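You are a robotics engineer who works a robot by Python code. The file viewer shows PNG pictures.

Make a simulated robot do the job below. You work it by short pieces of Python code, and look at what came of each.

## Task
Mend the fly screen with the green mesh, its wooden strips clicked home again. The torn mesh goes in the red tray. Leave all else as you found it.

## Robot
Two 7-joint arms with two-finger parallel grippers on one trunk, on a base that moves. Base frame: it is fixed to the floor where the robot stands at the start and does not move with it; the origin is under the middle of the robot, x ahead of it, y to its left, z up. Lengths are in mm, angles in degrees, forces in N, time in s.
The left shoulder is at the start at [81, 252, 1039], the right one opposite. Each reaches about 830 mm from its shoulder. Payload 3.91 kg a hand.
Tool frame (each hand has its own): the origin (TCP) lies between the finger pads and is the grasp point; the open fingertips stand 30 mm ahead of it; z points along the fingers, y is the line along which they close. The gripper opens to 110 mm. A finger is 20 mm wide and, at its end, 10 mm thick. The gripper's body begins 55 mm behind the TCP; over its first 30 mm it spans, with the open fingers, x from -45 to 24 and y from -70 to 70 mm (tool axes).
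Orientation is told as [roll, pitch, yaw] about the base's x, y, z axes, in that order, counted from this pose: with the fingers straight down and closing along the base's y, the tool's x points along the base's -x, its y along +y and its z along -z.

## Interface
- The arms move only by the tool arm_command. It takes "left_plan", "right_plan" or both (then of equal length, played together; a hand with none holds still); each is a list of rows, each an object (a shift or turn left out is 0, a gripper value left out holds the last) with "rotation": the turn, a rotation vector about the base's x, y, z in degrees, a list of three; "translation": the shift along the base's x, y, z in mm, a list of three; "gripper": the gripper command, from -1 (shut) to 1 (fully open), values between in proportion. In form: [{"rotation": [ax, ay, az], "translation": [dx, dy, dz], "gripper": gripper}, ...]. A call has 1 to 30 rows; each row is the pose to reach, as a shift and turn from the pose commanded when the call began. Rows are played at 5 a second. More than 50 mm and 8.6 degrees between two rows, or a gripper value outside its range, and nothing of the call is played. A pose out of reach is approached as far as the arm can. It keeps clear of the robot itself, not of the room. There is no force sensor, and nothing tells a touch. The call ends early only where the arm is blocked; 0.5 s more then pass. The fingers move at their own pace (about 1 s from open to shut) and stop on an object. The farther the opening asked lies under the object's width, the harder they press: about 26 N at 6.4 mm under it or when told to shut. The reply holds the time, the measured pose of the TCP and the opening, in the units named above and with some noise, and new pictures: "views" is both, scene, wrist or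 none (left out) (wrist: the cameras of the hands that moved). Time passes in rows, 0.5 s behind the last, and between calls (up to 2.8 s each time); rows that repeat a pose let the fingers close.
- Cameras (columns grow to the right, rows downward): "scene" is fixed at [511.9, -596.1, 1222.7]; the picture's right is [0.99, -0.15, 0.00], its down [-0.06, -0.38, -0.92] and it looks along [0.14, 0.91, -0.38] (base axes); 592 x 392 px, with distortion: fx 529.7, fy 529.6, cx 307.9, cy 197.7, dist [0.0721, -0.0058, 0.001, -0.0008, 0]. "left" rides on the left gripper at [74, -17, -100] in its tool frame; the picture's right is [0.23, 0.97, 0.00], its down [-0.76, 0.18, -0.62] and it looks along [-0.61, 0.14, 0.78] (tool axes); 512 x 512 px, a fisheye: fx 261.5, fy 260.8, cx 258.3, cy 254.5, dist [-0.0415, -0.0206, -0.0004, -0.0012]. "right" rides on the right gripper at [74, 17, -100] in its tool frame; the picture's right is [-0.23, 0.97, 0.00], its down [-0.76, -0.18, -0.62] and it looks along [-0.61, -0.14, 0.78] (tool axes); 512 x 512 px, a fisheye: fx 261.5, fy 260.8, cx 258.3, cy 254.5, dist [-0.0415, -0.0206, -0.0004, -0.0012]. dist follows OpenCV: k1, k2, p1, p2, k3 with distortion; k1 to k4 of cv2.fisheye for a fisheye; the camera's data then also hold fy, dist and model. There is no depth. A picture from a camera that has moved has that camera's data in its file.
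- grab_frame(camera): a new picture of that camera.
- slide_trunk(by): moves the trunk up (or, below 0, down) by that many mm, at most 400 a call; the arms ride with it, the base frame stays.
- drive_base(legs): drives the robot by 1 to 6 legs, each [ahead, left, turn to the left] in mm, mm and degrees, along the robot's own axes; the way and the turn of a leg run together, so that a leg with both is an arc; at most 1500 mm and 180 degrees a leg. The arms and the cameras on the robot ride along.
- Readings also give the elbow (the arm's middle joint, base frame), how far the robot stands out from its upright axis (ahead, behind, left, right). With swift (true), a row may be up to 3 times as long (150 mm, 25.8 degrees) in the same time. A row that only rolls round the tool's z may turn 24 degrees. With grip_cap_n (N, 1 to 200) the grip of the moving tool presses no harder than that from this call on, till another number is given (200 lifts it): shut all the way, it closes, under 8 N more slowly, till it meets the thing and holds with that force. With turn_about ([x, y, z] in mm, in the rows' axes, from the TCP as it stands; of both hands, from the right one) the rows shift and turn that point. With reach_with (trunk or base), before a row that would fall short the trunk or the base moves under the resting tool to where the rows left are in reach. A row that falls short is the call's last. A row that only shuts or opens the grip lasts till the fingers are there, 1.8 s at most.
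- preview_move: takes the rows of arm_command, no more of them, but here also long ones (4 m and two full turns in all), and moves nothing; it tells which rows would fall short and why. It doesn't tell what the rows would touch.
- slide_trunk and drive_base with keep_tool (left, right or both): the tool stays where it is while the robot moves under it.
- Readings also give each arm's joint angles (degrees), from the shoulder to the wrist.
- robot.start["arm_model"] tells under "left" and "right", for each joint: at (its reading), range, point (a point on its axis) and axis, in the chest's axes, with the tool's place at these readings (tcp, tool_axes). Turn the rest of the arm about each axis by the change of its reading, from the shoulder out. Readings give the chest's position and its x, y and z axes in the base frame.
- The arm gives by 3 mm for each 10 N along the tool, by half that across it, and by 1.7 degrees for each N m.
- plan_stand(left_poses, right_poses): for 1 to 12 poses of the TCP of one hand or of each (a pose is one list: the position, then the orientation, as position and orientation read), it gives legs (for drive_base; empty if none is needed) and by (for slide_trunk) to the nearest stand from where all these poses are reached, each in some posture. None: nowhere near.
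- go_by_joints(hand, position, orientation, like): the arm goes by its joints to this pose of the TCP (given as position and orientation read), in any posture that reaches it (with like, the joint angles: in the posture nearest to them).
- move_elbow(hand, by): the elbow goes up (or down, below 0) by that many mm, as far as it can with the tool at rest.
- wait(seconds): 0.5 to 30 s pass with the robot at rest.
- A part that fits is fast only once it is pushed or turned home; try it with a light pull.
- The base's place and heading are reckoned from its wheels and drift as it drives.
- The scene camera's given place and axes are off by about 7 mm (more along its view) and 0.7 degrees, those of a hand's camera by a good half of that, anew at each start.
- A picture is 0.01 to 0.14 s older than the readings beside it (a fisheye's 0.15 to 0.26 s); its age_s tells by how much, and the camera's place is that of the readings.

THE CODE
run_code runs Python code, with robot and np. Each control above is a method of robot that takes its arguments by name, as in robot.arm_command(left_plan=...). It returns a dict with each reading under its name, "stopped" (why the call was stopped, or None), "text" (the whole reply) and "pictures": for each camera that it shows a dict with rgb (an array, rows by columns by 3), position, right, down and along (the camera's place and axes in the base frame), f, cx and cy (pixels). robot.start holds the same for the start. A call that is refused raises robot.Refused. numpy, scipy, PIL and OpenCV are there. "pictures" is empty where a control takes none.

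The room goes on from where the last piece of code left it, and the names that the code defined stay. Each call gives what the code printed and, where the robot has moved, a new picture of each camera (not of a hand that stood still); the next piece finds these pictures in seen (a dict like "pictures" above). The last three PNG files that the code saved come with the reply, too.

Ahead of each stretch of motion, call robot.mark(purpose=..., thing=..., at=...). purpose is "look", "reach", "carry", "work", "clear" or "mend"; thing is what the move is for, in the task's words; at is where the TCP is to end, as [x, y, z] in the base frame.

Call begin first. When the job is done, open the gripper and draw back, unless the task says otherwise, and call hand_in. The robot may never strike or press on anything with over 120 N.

Request:
begin()

```text
The code runs in /workdir/runs/start0.
clock: 0.0
left_position: [471.5, 343.0, 978.9]
left_orientation: [-0.1, -0.1, 0.0]
left_width: 110.2
left_joint angles: [117.8, 61.1, -59.2, 108.7, 95.9, -115.2, 48.2]
left_elbow: [264.8, 531.1, 1035.1]
right_position: [351.7, -100.7, 1055.1]
right_orientation: [0.0, 0.0, 0.0]
right_width: 110.2
right_joint angles: [132.3, 25.2, -58.7, 120.0, -63.6, 115.2, -77.0]
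right_elbow: [389.5, -367.5, 1103.6]
trunk travel left (down, up): [-300.0, 214.0]
robot x, y, heading: [1.5, -7.3, -0.0]
stands out: [524.0, 316.0, 608.0, 443.0]
chest position: [63.0, -0.4, 1050.0]
chest axes: [[0.8328, 0.0, -0.5536], [0.0, 1.0, 0.0], [0.5536, 0.0, 0.8328]]
at 0 s; pictures: scene, right, left
```

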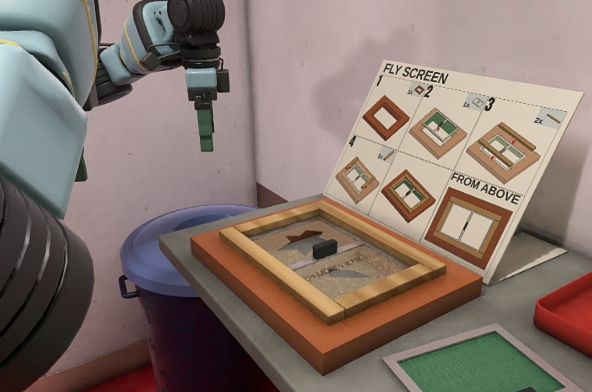

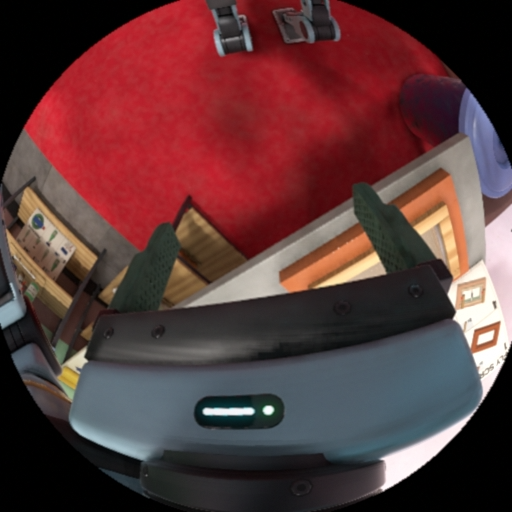

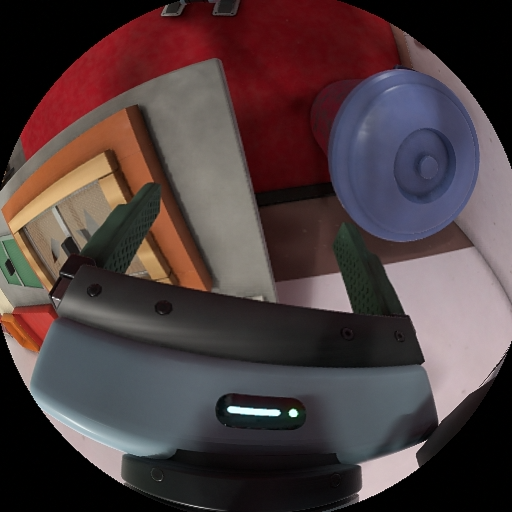

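```python
from PIL import Image
import cv2, json
print(robot.start.keys())
for k,v in robot.start.items():
    if k not in ('pictures','text'): print(k, v)
for k,p in robot.start['pictures'].items():
    print(k, {a:b for a,b in p.items() if a!='rgb'})
def up(p, box=None, s=3, name='a.png'):
    im = Image.fromarray(p['rgb'] if isinstance(p,dict) else p)
    if box: im = im.crop(box)
    im = im.resize((int(im.width*s), int(im.height*s)), Image.LANCZOS)
    im.save(name)
P0=robot.start['pictures']
up(P0['scene'], (310,50,592,300), 5, 'a.png')
up(P0['scene'], (150,170,592,392), 3.5, 'b.png')
```

```text
dict_keys(['stopped', 'text', 'clock', 'left_position', 'left_orientation', 'left_width', 'left_joint angles', 'left_elbow', 'right_position', 'right_orientation', 'right_width', 'right_joint angles', 'right_elbow', 'trunk travel left (down, up)', 'robot x, y, heading', 'stands out', 'chest position', 'chest axes', 'pictures', 'arm_model'])
stopped None
clock 0.0
left_position [471.5, 343.0, 978.9]
left_orientation [-0.1, -0.1, 0.0]
left_width 110.2
left_joint angles [117.8, 61.1, -59.2, 108.7, 95.9, -115.2, 48.2]
left_elbow [264.8, 531.1, 1035.1]
right_position [351.7, -100.7, 1055.1]
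right_orientation [0.0, 0.0, 0.0]
right_width 110.2
right_joint angles [132.3, 25.2, -58.7, 120.0, -63.6, 115.2, -77.0]
right_elbow [389.5, -367.5, 1103.6]
trunk travel left (down, up) [-300.0, 214.0]
robot x, y, heading [1.5, -7.3, -0.0]
stands out [524.0, 316.0, 608.0, 443.0]
chest position [63.0, -0.4, 1050.0]
chest axes [[0.8328, 0.0, -0.5536], [0.0, 1.0, 0.0], [0.5536, 0.0, 0.8328]]
arm_model {'left': {'at': [117.77, 61.06, -59.2, 108.67, 95.89, -115.17, 48.19], 'range': [[-66.0, 170.0], [-23.0, 147.0], [-147.0, 147.0], [2.0, 144.0], [-164.0, 164.0], [-115.0, 115.0], [-172.0, 172.0]], 'point': [[20.0, 182.0, 0.0], [20.0, 252.0, 0.0], [62.7, 339.4, 22.5], [175.3, 530.8, 99.1], [217.8, 485.4, 181.0], [273.6, 344.6, 324.9], [304.0, 344.6, 279.1]], 'axis': [[0.0, -1.0, 0.0], [-0.466, 0.0, 0.8848], [-0.4282, -0.8751, -0.2255], [0.7968, -0.2478, -0.5511], [-0.2669, 0.6739, -0.6889], [-0.621, -0.6669, -0.4118], [-0.5535, 0.0011, 0.8329]], 'slides': [False, False, False, False, False, False, False], 'tcp': [378.7, 344.4, 166.7], 'tool_axes': [[-0.8329, -0.0003, -0.5535], [0.0004, 1.0, -0.0011], [0.5535, -0.0011, -0.8329]]}, 'right': {'at': [132.29, 25.22, -58.66, 120.01, -63.62, 115.16, -77.0], 'range': [[-66.0, 170.0], [-23.0, 147.0], [-147.0, 147.0], [2.0, 144.0], [-164.0, 164.0], [-115.0, 115.0], [-172.0, 172.0]], 'point': [[20.0, -182.0, 0.0], [20.0, -252.0, 0.0], [86.8, -294.5, 60.8], [240.3, -370.6, 221.5], [216.7, -283.4, 270.4], [132.2, -99.1, 320.7], [162.6, -99.1, 274.9]], 'axis': [[0.0, -1.0, 0.0], [0.6729, 0.0, -0.7398], [0.6692, -0.4261, 0.6087], [-0.7386, -0.4706, 0.4827], [-0.4046, 0.8822, 0.2408], [-0.8112, -0.2247, -0.5398], [0.5541, -0.0006, -0.8324]], 'slides': [False, False, False, False, False, False, False], 'tcp': [237.5, -99.2, 162.6], 'tool_axes': [[-0.8324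, 0.0002, -0.5541], [0.0005, 1.0, -0.0003], [0.5541, -0.0006, -0.8324]]}}
scene {'position': array([ 511.9, -596.1, 1222.7]), 'right': array([ 0.989 , -0.1479,  0.    ]), 'down': array([-0.0568, -0.3798, -0.9233]), 'along': array([ 0.1366,  0.9132, -0.384 ]), 'f': 529.7, 'cx': 307.9, 'cy': 197.7, 'fy': 529.6, 'dist': array([ 0.0721, -0.0058,  0.001 , -0.0008,  0.    ]), 'model': 'radial', 'age_s': 0.044}
right {'position': array([ 278.3,  -81.8, 1153.9]), 'right': array([ 0.2265,  0.974 , -0.    ]), 'down': array([ 0.7624, -0.1773,  0.6224]), 'along': array([ 0.6063, -0.141 , -0.7827]), 'f': 261.5, 'cx': 258.3, 'cy': 254.5, 'fy': 260.8, 'dist': array([-0.0415, -0.0206, -0.0004, -0.0012]), 'model': 'fisheye', 'age_s': 0.246}
left {'position': array([ 397. ,  326.1, 1079. ]), 'right': array([-0.2272,  0.9739, -0.0024]), 'down': array([0.7612, 0.1791, 0.6233]), 'along': array([ 0.6074,  0.1399, -0.782 ]), 'f': 261.5, 'cx': 258.3, 'cy': 254.5, 'fy': 260.8, 'dist': array([-0.0415, -0.0206, -0.0004, -0.0012]), 'model': 'fisheye', 'age_s': 0.188}
at 0 s; pictures: a.png, b.png
```

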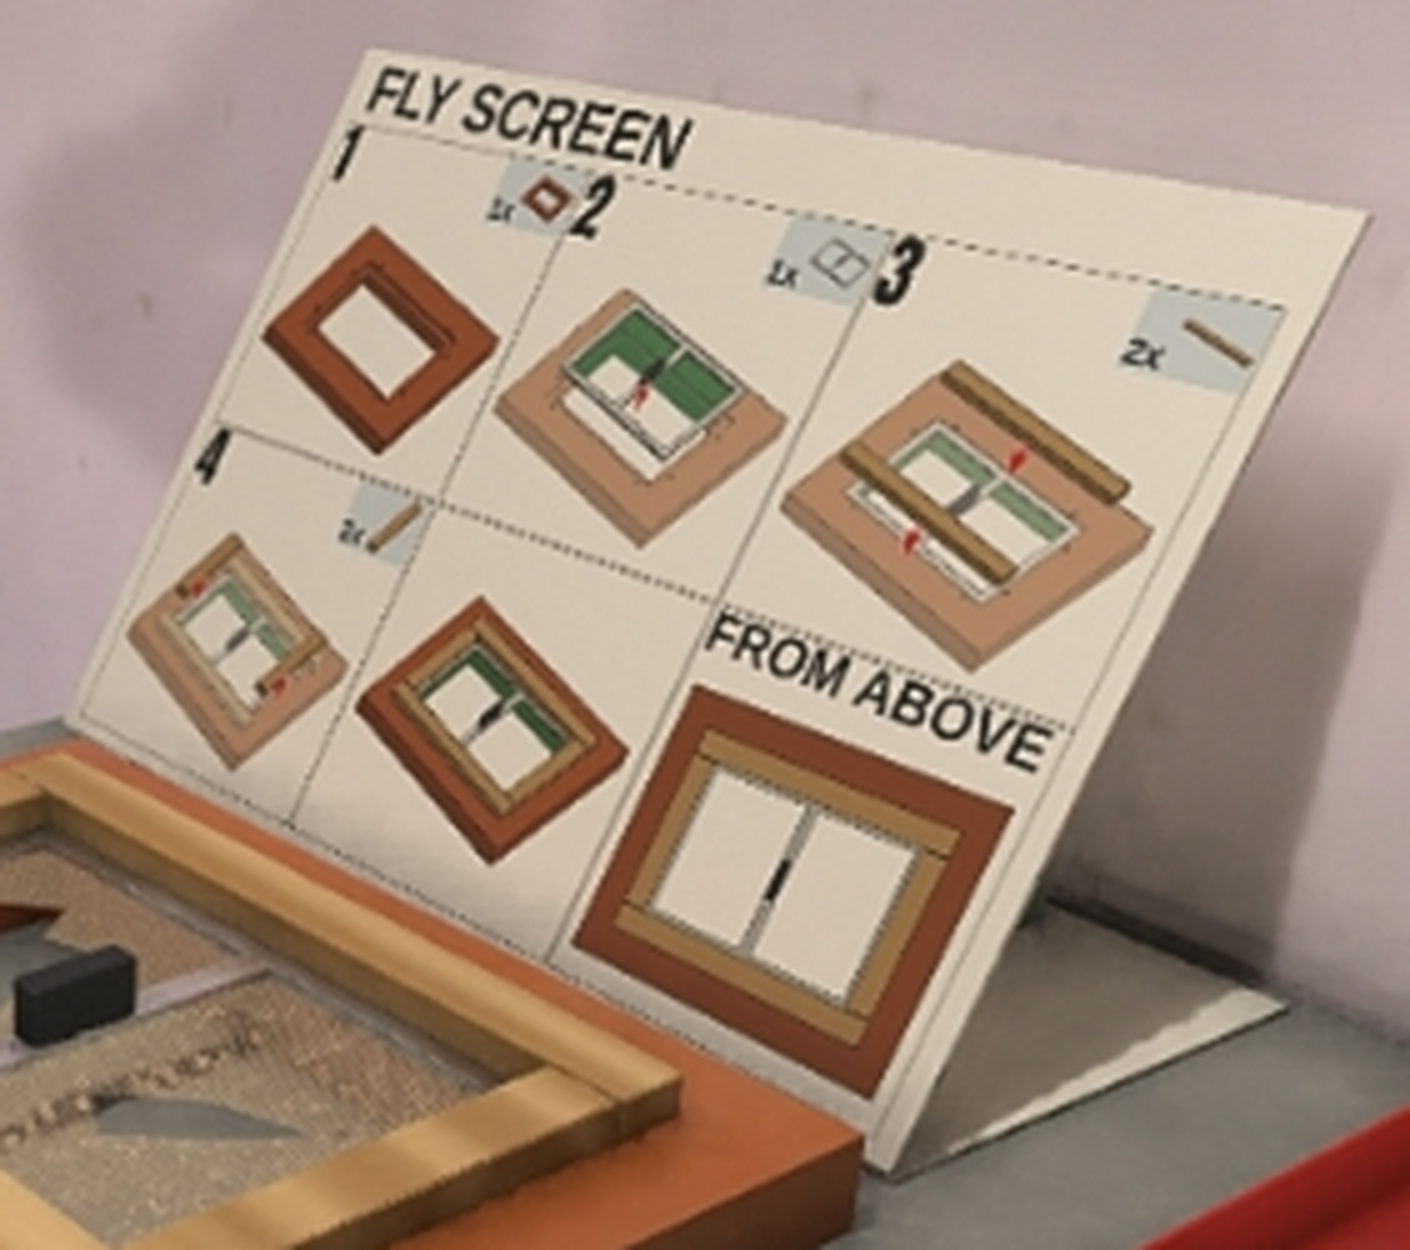

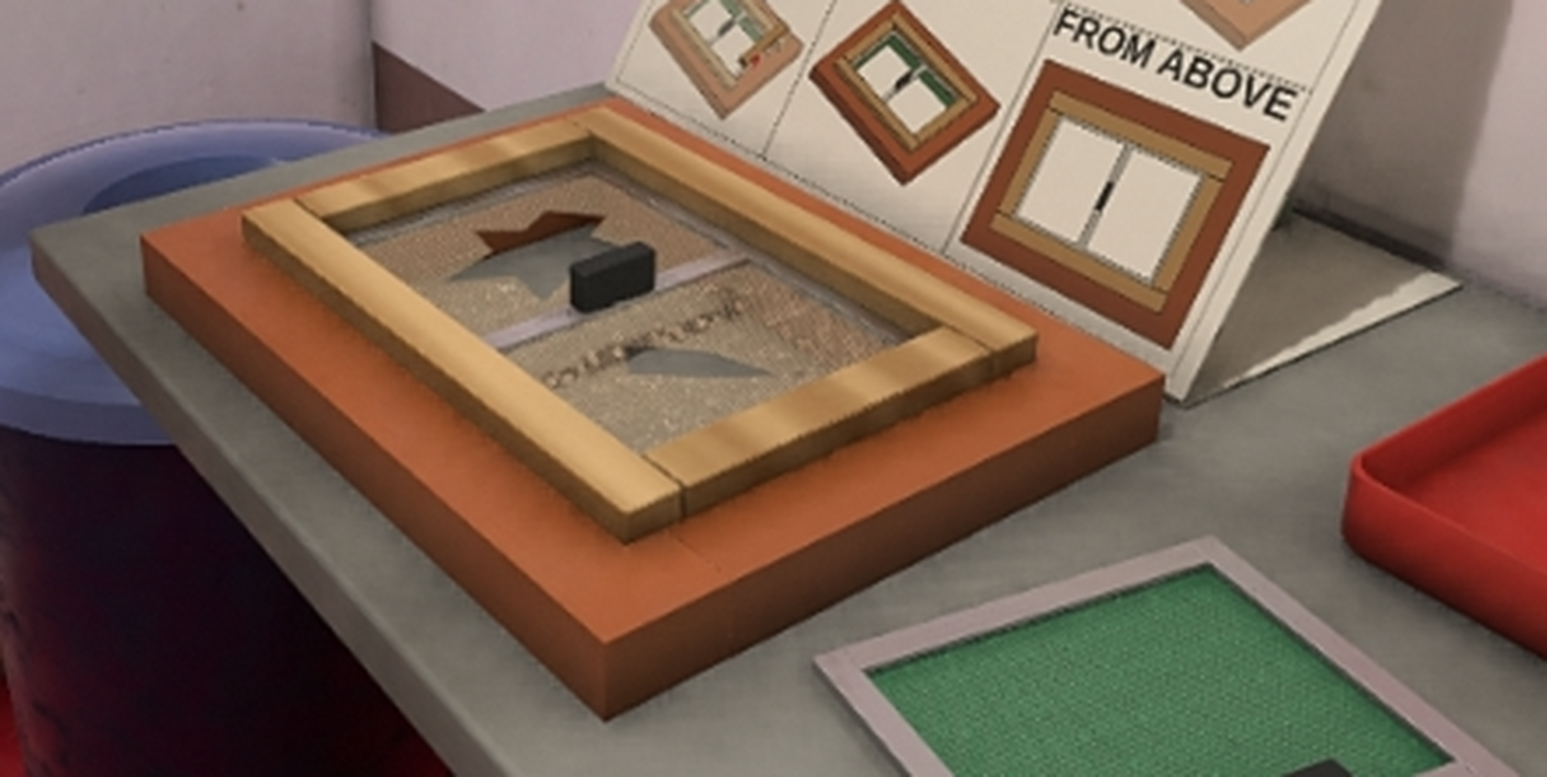

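```python
from scipy.spatial.transform import Rotation as Rot
def ray(p, uv):
    uv=np.array(uv,float).reshape(-1,1,2)
    K=np.array([[p['f'],0,p['cx']],[0,p['fy'],p['cy']],[0,0,1]])
    if p['model']=='fisheye':
        x=(uv[:,0,0]-p['cx'])/p['f']; y=(uv[:,0,1]-p['cy'])/p['fy']
        td=np.hypot(x,y); th=td.copy(); k=p['dist']
        for _ in range(30):
            f=th*(1+k[0]*th**2+k[1]*th**4+k[2]*th**6+k[3]*th**8)-td
            df=1+3*k[0]*th**2+5*k[1]*th**4+7*k[2]*th**6+9*k[3]*th**8
            th-=f/df
        s=np.sin(th)/np.maximum(td,1e-9)
        d=np.c_[x*s,y*s,np.cos(th)]
    else:
        n=cv2.undistortPoints(uv,K,np.array(p['dist'])).reshape(-1,2)
        d=np.c_[n,np.ones(len(n))]
    M=np.array([p['right'],p['down'],p['along']])
    d=d@M
    return d/np.linalg.norm(d,axis=1,keepdims=True)
def proj(p,X):
    X=np.array(X,float).reshape(-1,3)
    M=np.array([p['right'],p['down'],p['along']])
    c=(X-p['position'])@M.T
    if p['model']=='fisheye':
        r=np.hypot(c[:,0],c[:,1]); th=np.arctan2(r,c[:,2]); k=p['dist']
        td=th*(1+k[0]*th**2+k[1]*th**4+k[2]*th**6+k[3]*th**8)
        s=td/np.maximum(r,1e-9)
        return np.c_[p['cx']+p['f']*c[:,0]*s, p['cy']+p['fy']*c[:,1]*s]
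    else:
        x=c[:,0]/c[:,2]; y=c[:,1]/c[:,2]; k1,k2,p1,p2,k3=p['dist']
        r2=x*x+y*y; f=1+k1*r2+k2*r2**2+k3*r2**3
        xd=x*f+2*p1*x*y+p2*(r2+2*x*x); yd=y*f+p1*(r2+2*y*y)+2*p2*x*y
        return np.c_[p['cx']+p['f']*xd,p['cy']+p['fy']*yd]
def onz(p,uv,z):
    d=ray(p,uv); t=(z-p['position'][2])/d[:,2]
    return p['position']+d*t[:,None]
def tri(obs):
    A=np.zeros((3,3)); b=np.zeros(3)
    for p,uv in obs:
        d=ray(p,uv)[0]; Q=np.eye(3)-np.outer(d,d); A+=Q; b+=Q@p['position']
    X=np.linalg.solve(A,b)
    return X,[float(np.linalg.norm(np.cross(X-p['position'],ray(p,uv)[0]))) for p,uv in obs]
np.set_printoptions(precision=1,suppress=True)
up(P0['left'],(0,40,300,380),4,'a.png')
up(P0['right'],(180,100,512,400),4,'b.png')
up(P0['right'],(0,150,260,420),4,'c.png')
```

```text
at 0 s; pictures: a.png, b.png, c.png
```

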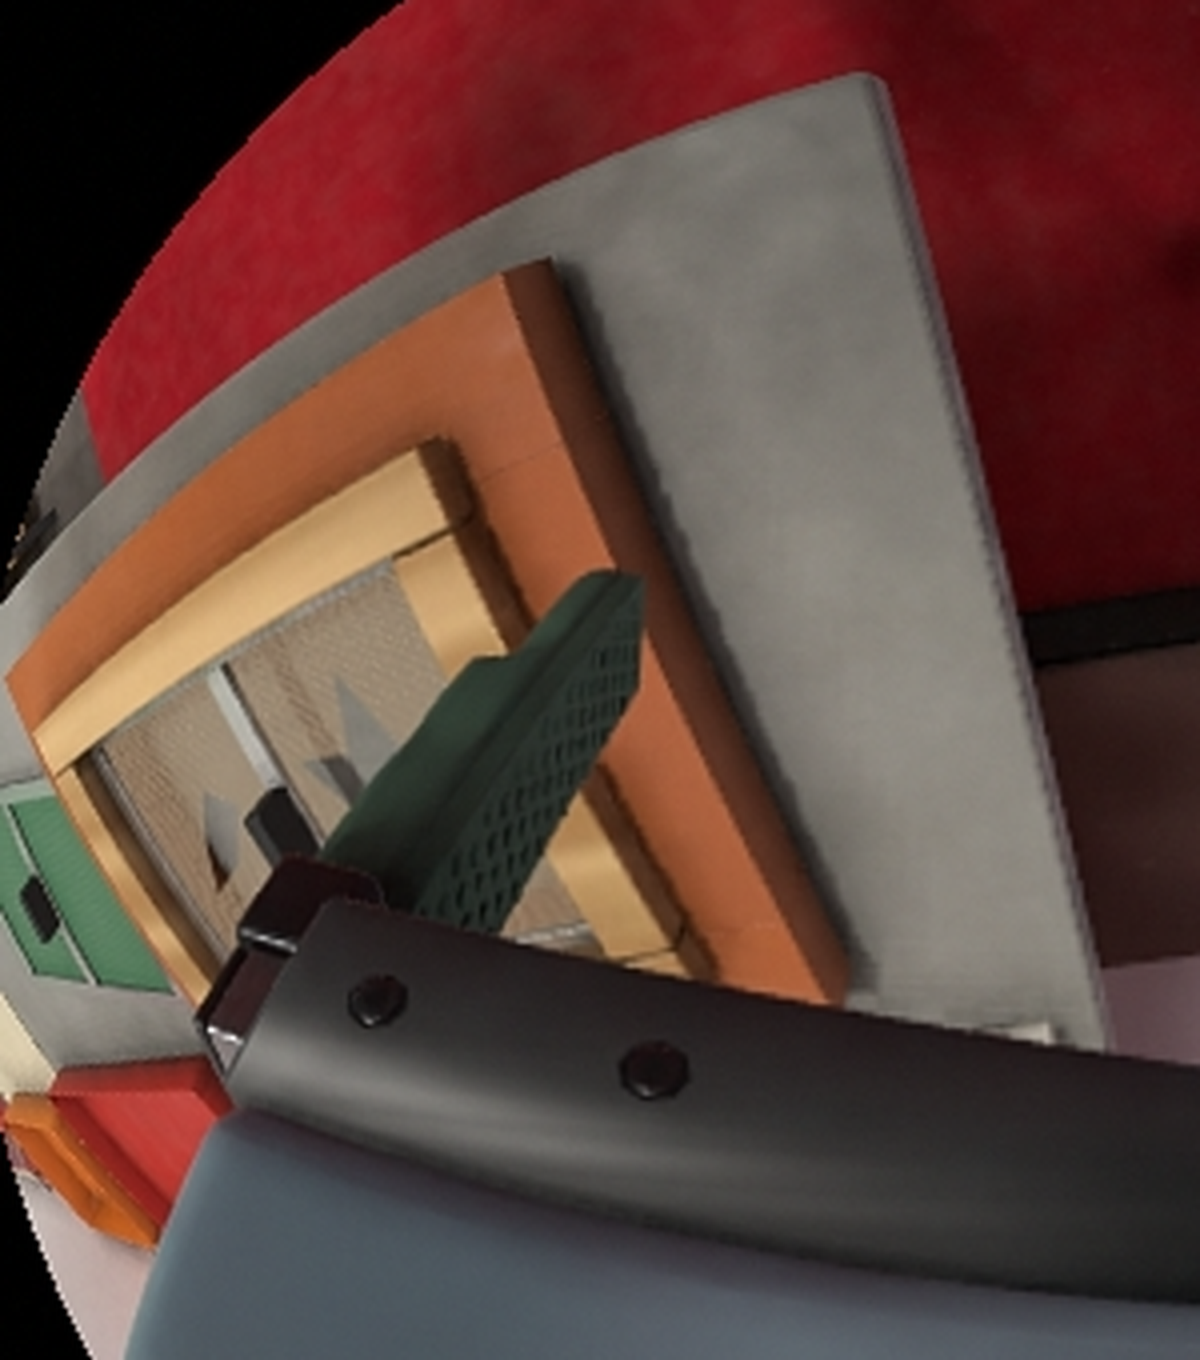

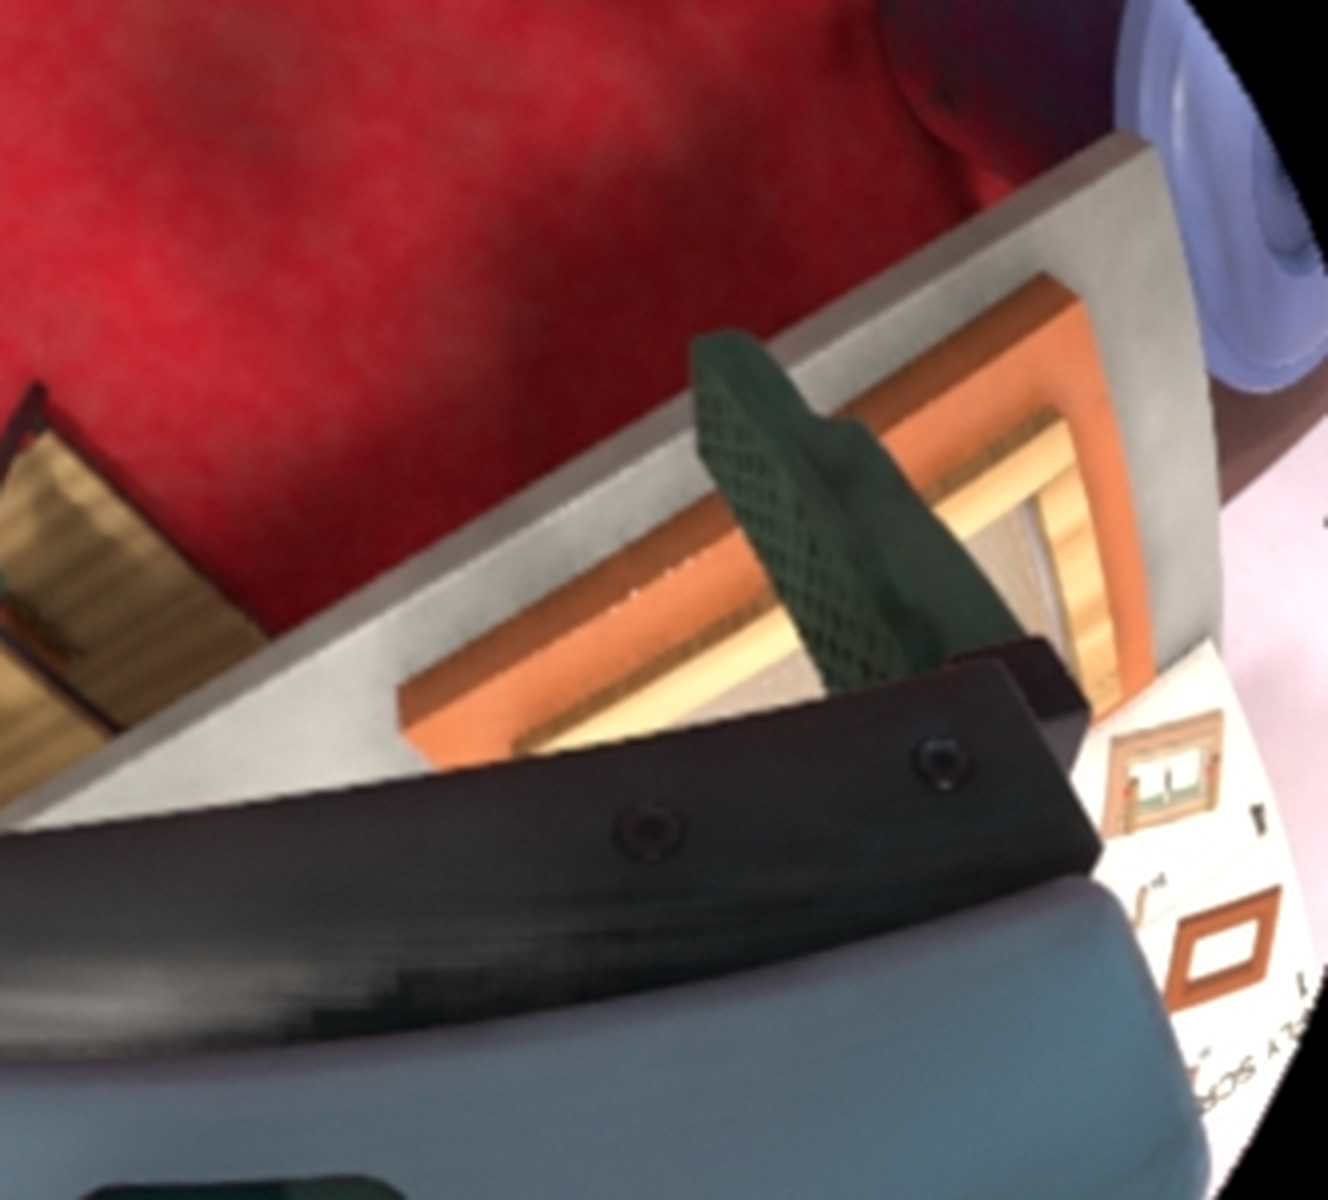

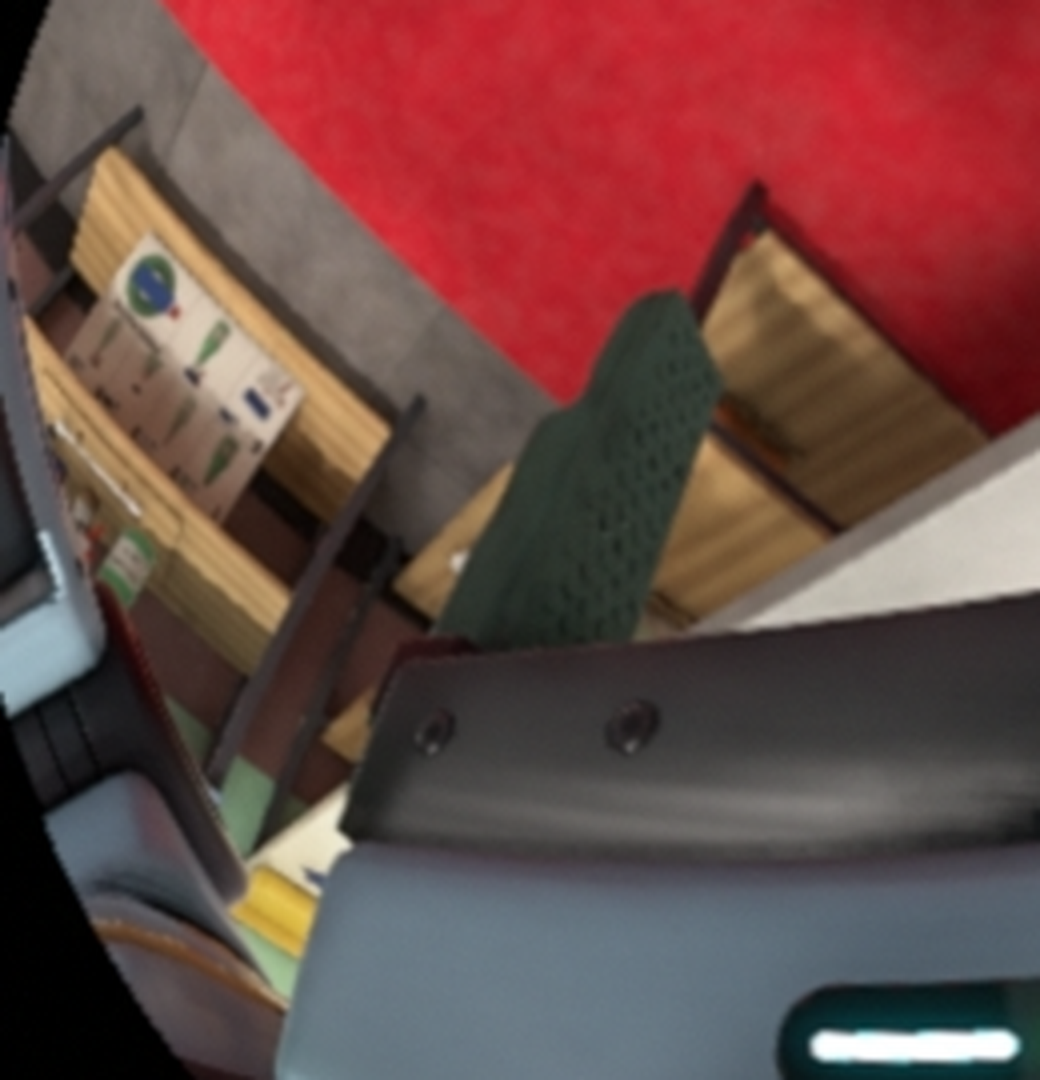

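```python
def U(x,y,box,s): return (box[0]+x/s-0.5, box[1]+y/s-0.5)
S=P0['scene'];L=P0['left'];R=P0['right']
sb=lambda x,y:U(x,y,(150,170),3.5); lb=lambda x,y:U(x,y,(0,40),4); rb=lambda x,y:U(x,y,(180,100),4)
print('frame NL top',tri([(S,sb(140,238)),(L,lb(502,275)),(R,rb(1082,302))]))
print('frame NL bot',tri([(S,sb(146,292)),(L,lb(551,259)),(R,rb(1044,272))]))
print('frame NR top',tri([(S,sb(607,643)),(L,lb(8,680)),(R,rb(400,730))]))
print('frame NR bot',tri([(S,sb(606,720)),(R,rb(398,688))]))
print('strip NL top',tri([(S,sb(243,212)),(L,lb(417,447)),(R,rb(1066,420))]))
print('table NL top',tri([(S,sb(32,232)),(L,lb(868,76)),(R,rb(1152,148))]))
```

```text
frame NL top (array([436.6, 197.5, 831.9]), [1.0155470144814371, 0.20086120831708076, 1.1503851774933043])
frame NL bot (array([436.4, 198. , 802.4]), [0.12636915286516237, 0.27097346241865905, 0.22060090720119888])
frame NR top (array([ 598.9, -117.4,  828.8]), [2.563104608299049, 2.0993534631928092, 0.9019391155103588])
frame NR bot (array([ 600.3, -117.5,  800.1]), [0.4220612729422881, 0.42206127294248114])
strip NL top (array([482.8, 182.7, 847.7]), [1.4243961025399794, 1.764903012876405, 0.40588608892965483])
table NL top (array([376.3, 276.7, 798.8]), [0.49909521014337577, 0.3645761982224971, 0.7199738501388617])
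at 0 s; pictures: none, as the robot has not moved
```

```python
from PIL import ImageDraw
yaw0=27.3
def axes(yaw):
    a=np.radians(yaw); return np.array([np.cos(a),np.sin(a),0]),np.array([-np.sin(a),np.cos(a),0])
eu,ev=axes(yaw0)   # eu: away from the robot across the table, ev: to the left along the table
O=np.array([436.6,197.5,0])
def W(u,v,z): return O+u*eu+v*ev+np.array([0,0,z])
def T(X):
    X=np.array(X,float)-O; return np.stack([X@eu,X@ev,X[...,2]],-1)
def ortho(p,z,ur,vr,s=1.5,name=None,grid=50,marks=None):
    # picture: up = +u, left = +v
    H=int((ur[1]-ur[0])*s); Wd=int((vr[1]-vr[0])*s)
    uu=ur[1]-(np.arange(H)+.5)/s; vv=vr[1]-(np.arange(Wd)+.5)/s
    Ug,Vg=np.meshgrid(uu,vv,indexing='ij')
    X=O+Ug[...,None]*eu+Vg[...,None]*ev+np.array([0,0,z])
    px=proj(p,X.reshape(-1,3)).reshape(H,Wd,2).astype(np.float32)
    behind=((X-p['position'])@p['along'])<0
    px[behind]=-10
    im=cv2.remap(p['rgb'],px[...,0],px[...,1],cv2.INTER_CUBIC)
    im=Image.fromarray(im); d=ImageDraw.Draw(im,'RGBA')
    if grid:
        for u in range(int(np.ceil(ur[0]/grid)*grid),int(ur[1])+1,grid):
            y=(ur[1]-u)*s; d.line([(0,y),(Wd,y)],fill=(0,255,255,60)); d.text((2,y),str(u),fill=(255,255,0,255))
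        for v in range(int(np.ceil(vr[0]/grid)*grid),int(vr[1])+1,grid):
            x=(vr[1]-v)*s; d.line([(x,0),(x,H)],fill=(0,255,255,60)); d.text((x+2,2),str(v),fill=(255,255,0,255))
    if marks:
        for poly in marks:
            pts=[((vr[1]-q[1])*s,(ur[1]-q[0])*s) for q in poly]
            d.line(pts+[pts[0]],fill=(255,0,255,200))
    if name: im.save(name)
    return im
ortho(S,800,(-100,500),(-750,150),1.5,'a.png')
ortho(L,800,(-100,500),(-1000,150),1.2,'b.png')
ortho(S,847,(-20,330),(-380,20),3,'c.png')
```

```text
at 0 s; pictures: a.png, b.png, c.png
```

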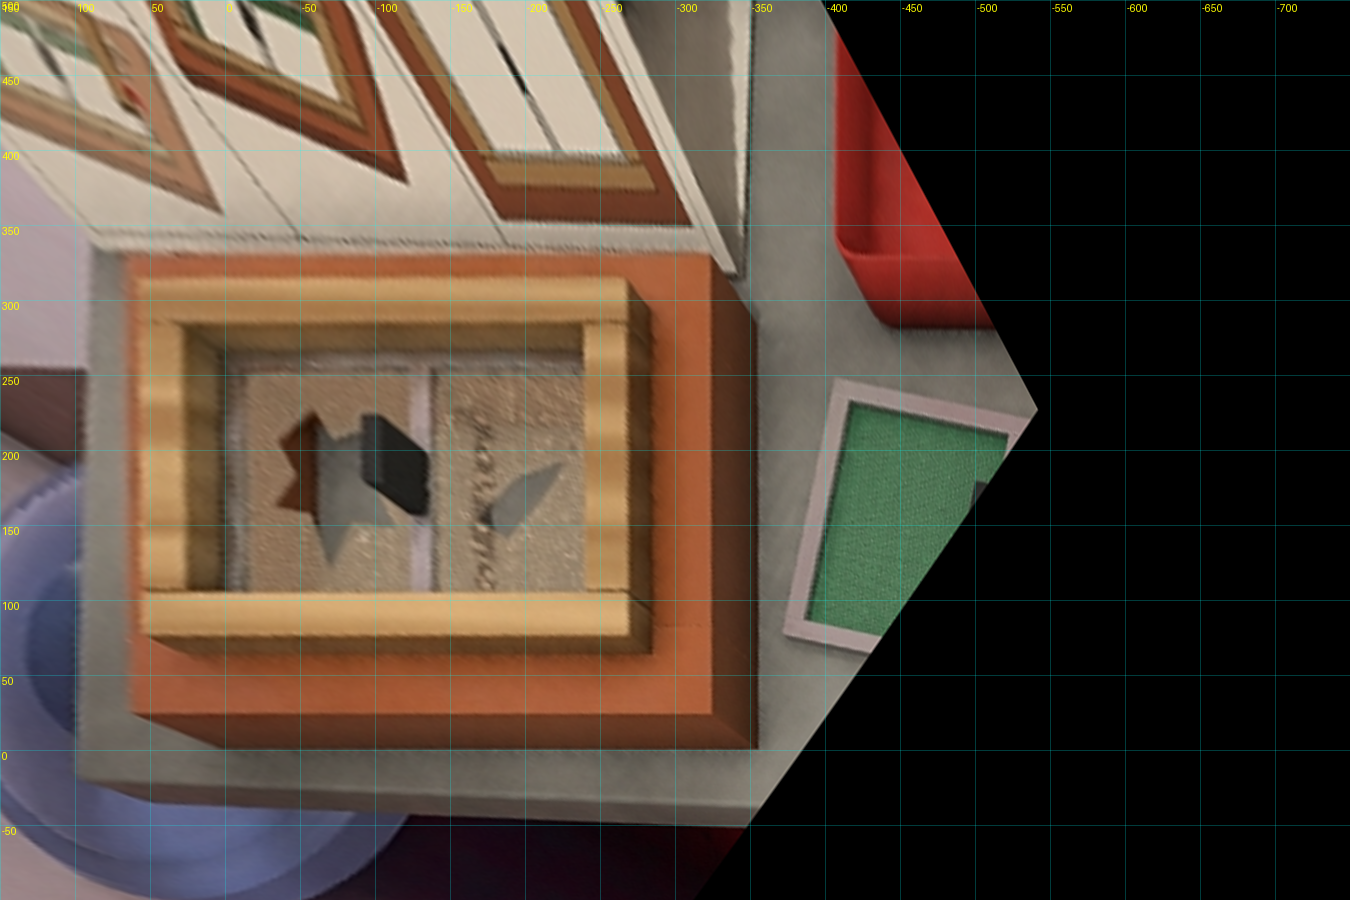

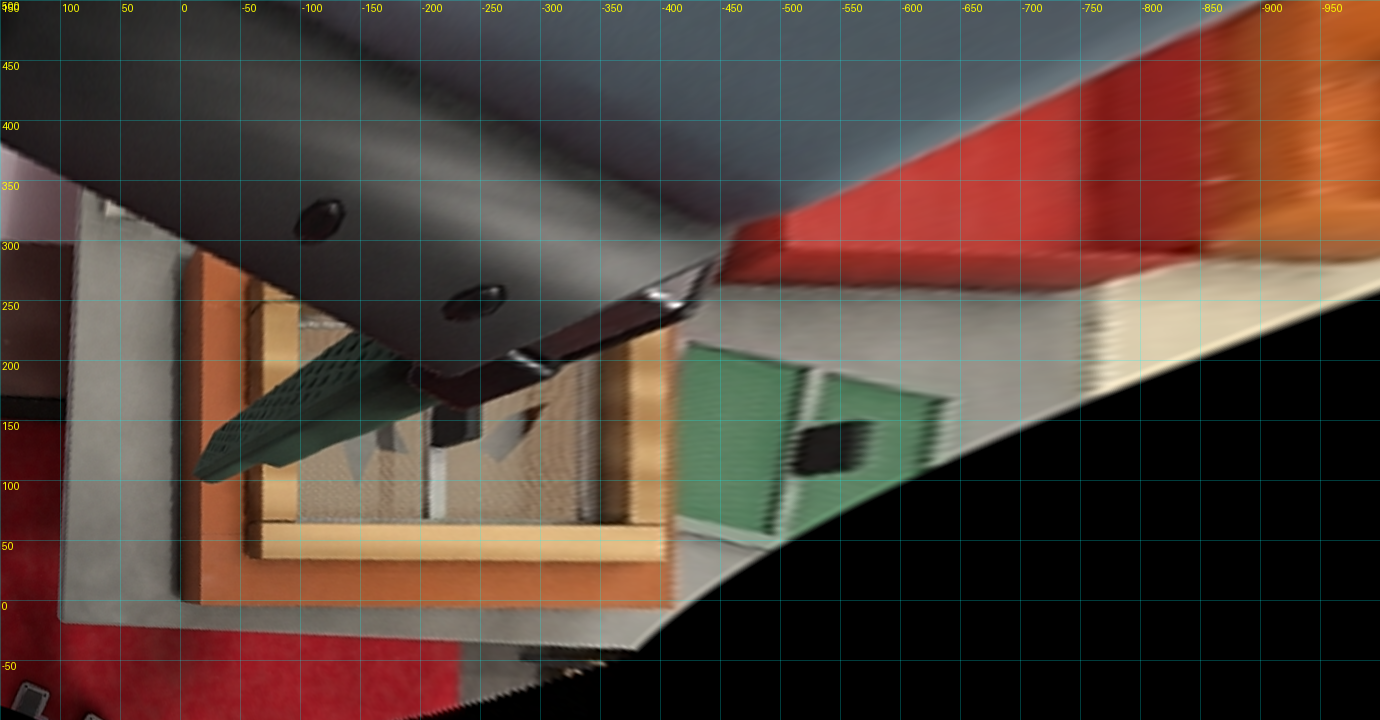

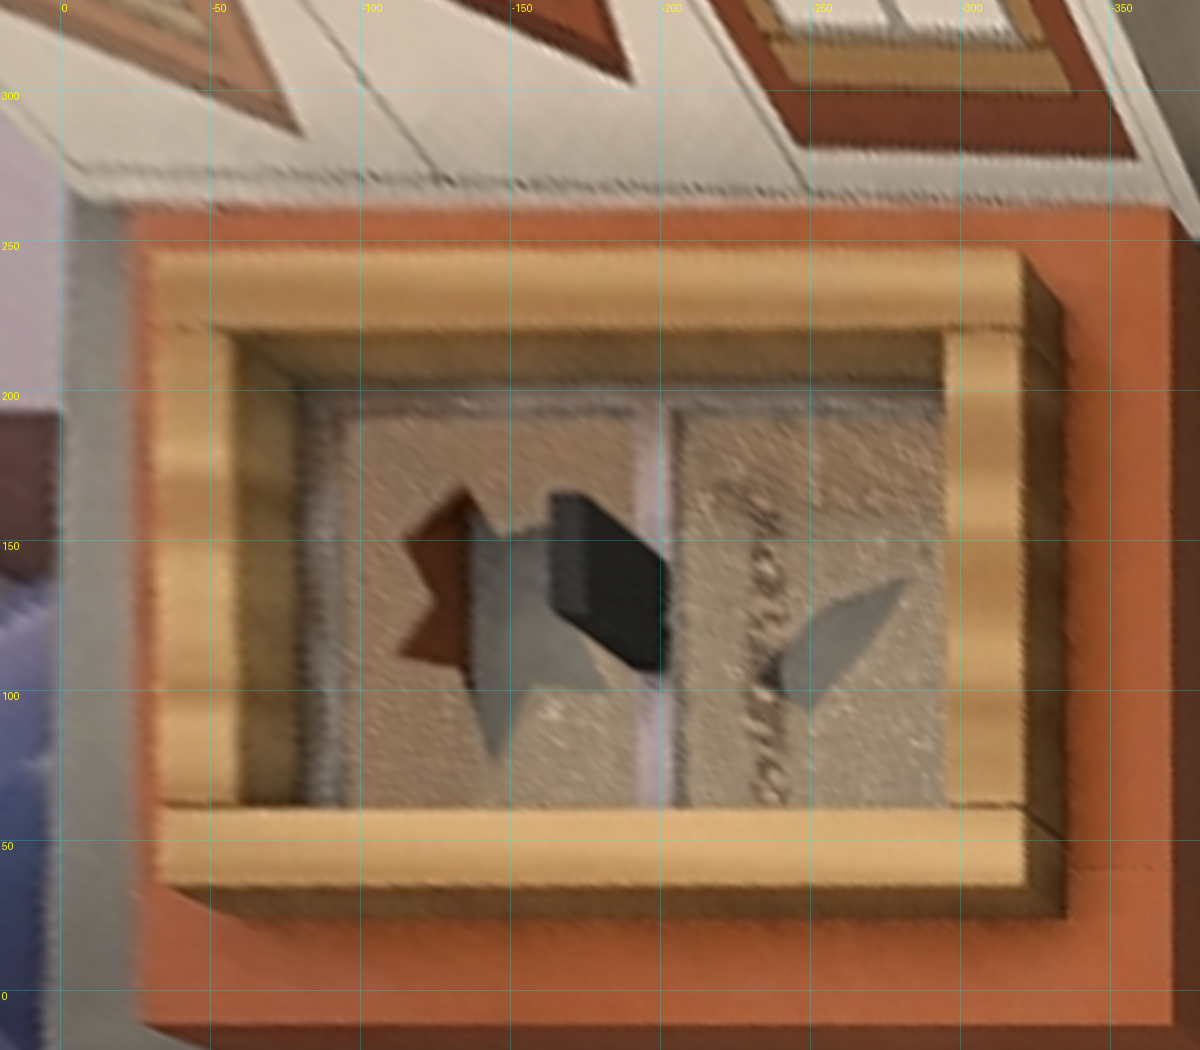

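```python
ortho(R,0,(-900,700),(-1500,700),0.6,'a.png',grid=100)
ortho(L,0,(-900,700),(-1200,1000),0.6,'b.png',grid=100)
print('robot',T([0,0,0]),'cam',T(S['position']))
print('wheels',T(onz(R,[(232,50),(318,38)],40)),onz(R,[(232,50),(318,38)],40))
sa=lambda x,y:U(x,y,(310,50),5)
c0=onz(S,sa(890,1180),800)[0]; print('card bottom right',T(c0), T(onz(S,sa(62,722),800)), T(onz(S,sa(1290,1005),800)))
for uv in (sa(1373,210),sa(368,48)):
    print([T(onz(S,uv,z))[0].round() for z in (980,1000,1020,1040,1060)])
up(P0['scene'], (315,130,445,245), 9, 'c.png')
```

```text
robot [-478.6   24.7    0. ] cam [-297.1 -739.7 1222.7]
wheels [[-461.5 -149.9   40. ]
 [-296.8  167.4   40. ]] [[  95.3 -147.4   40. ]
 [  96.1  210.2   40. ]]
card bottom right [ 315.3 -344.1  800. ] [[333.9  84.2 800. ]] [[ 513.3 -351.   800. ]]
[array([ 902., -126.,  980.]), array([ 804., -177., 1000.]), array([ 705., -228., 1020.]), array([ 606., -278., 1040.]), array([ 507., -329., 1060.])]
[array([908., 523., 980.]), array([ 809.,  419., 1000.]), array([ 710.,  315., 1020.]), array([ 610.,  211., 1040.]), array([ 511.,  107., 1060.])]
at 0 s; pictures: a.png, b.png, c.png
```

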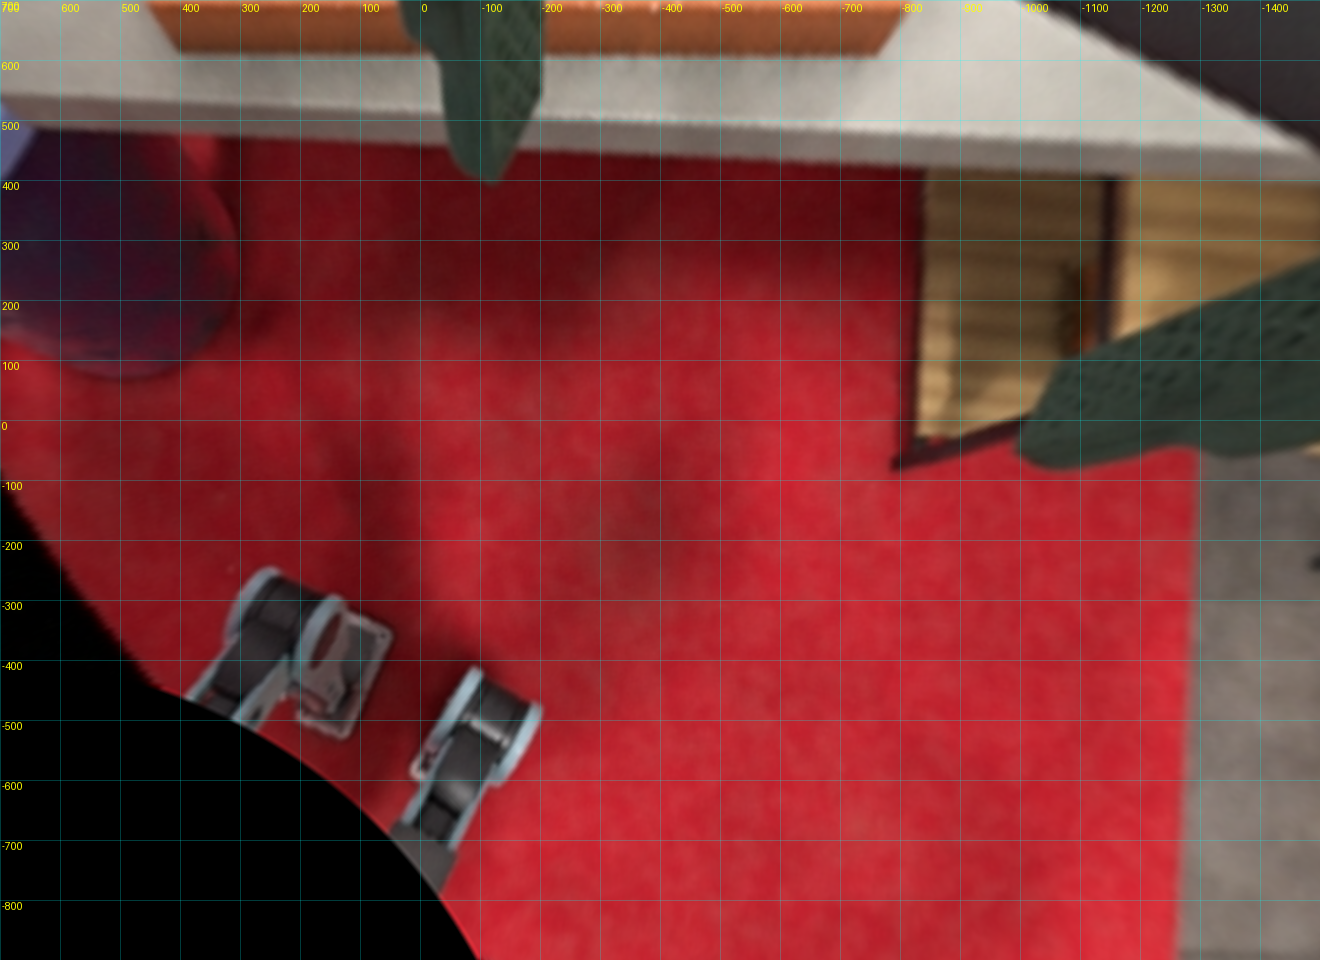

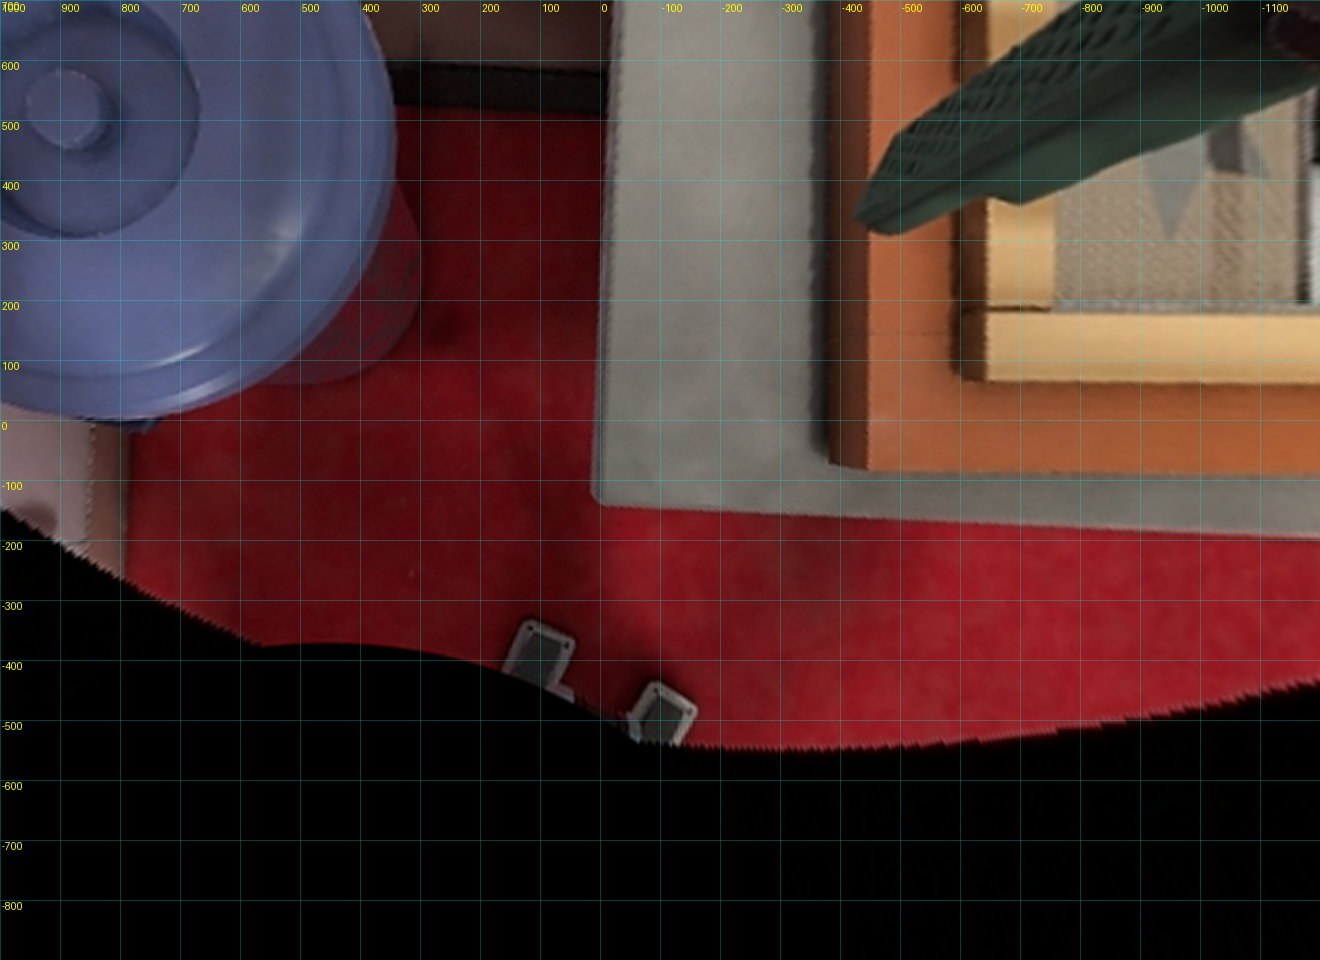

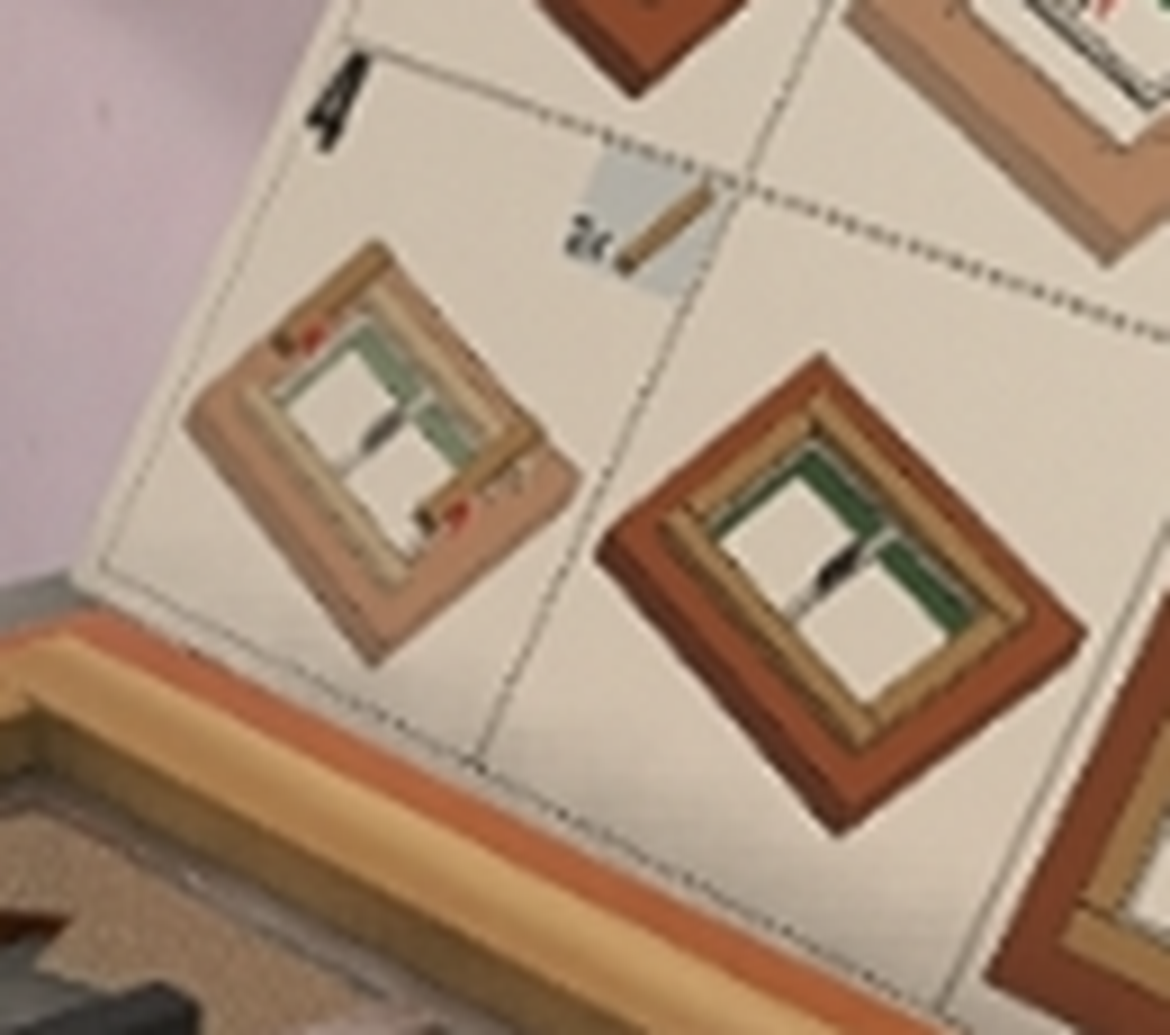

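```python
AM=robot.start['arm_model']
R0=np.array([[-1,0,0],[0,1,0],[0,0,-1.]])
def Rtool(rpy): return Rot.from_euler('xyz',rpy,degrees=True).as_matrix()@R0
def rpy_of(Rm): return Rot.from_matrix(Rm@R0.T).as_euler('xyz',degrees=True)
def fk(hand,q,full=False):
    m=AM[hand]; Rm=np.eye(3); t=np.zeros(3); pts=[]
    for i in range(7):
        a=np.array(m['axis'][i]); a/=np.linalg.norm(a); p=np.array(m['point'][i])
        pts.append(Rm@p+t)
        Ri=Rot.from_rotvec(a*np.radians(q[i]-m['at'][i])).as_matrix()
        t=Rm@(p-Ri@p)+t; Rm=Rm@Ri
    out=(Rm@np.array(m['tcp'])+t, Rm@np.array(m['tool_axes']).T)
    return out+(pts,) if full else out
cp=np.array(robot.start['chest position']); ca=np.array(robot.start['chest axes']).T
for h in ('left','right'):
    p,Rm,pts=fk(h,AM[h]['at'],True); print(cp+ca@p, rpy_of(ca@Rm)); print([ (cp+ca@x).round() for x in pts])
def pose(u,v,z,yaw): return list(W(u,v,z))+[0,0,yaw0+yaw]
lp=[pose(140,-45,864,0),pose(140,-45,930,0),pose(140,50,834,0),pose(47,-177,864,-90),pose(233,-177,864,-90)]
rp=[pose(140,-308,864,0),pose(140,-177,875,0),pose(140,-177,950,0),pose(135,-505,850,-11),pose(380,-600,900,0),pose(47,-177,864,90),pose(233,-177,864,90)]
r=robot.plan_stand(left_poses=lp,right_poses=rp); print(r['text'] if isinstance(r,dict) else r)
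```

```text
[470.7 344.  979.2] [-0.1  0.   0. ]
[array([  80.,  182., 1039.]), array([  80.,  252., 1039.]), array([ 128.,  339., 1034.]), array([ 264.,  530., 1035.]), array([ 345.,  485., 1080.]), array([ 471.,  344., 1169.]), array([ 471.,  344., 1114.])]
[ 350.8  -99.6 1053.9] [-0. -0. -0.]
[array([  80., -182., 1039.]), array([  80., -252., 1039.]), array([ 169., -295., 1053.]), array([ 386., -371., 1101.]), array([ 393., -284., 1155.]), array([ 351., -100., 1244.]), array([ 351., -100., 1189.])]
legs: [[375.0, -75.0, 0.0], [0.0, 0.0, 30.0]]
by: 100.0
at 0 s; pictures: scene
```

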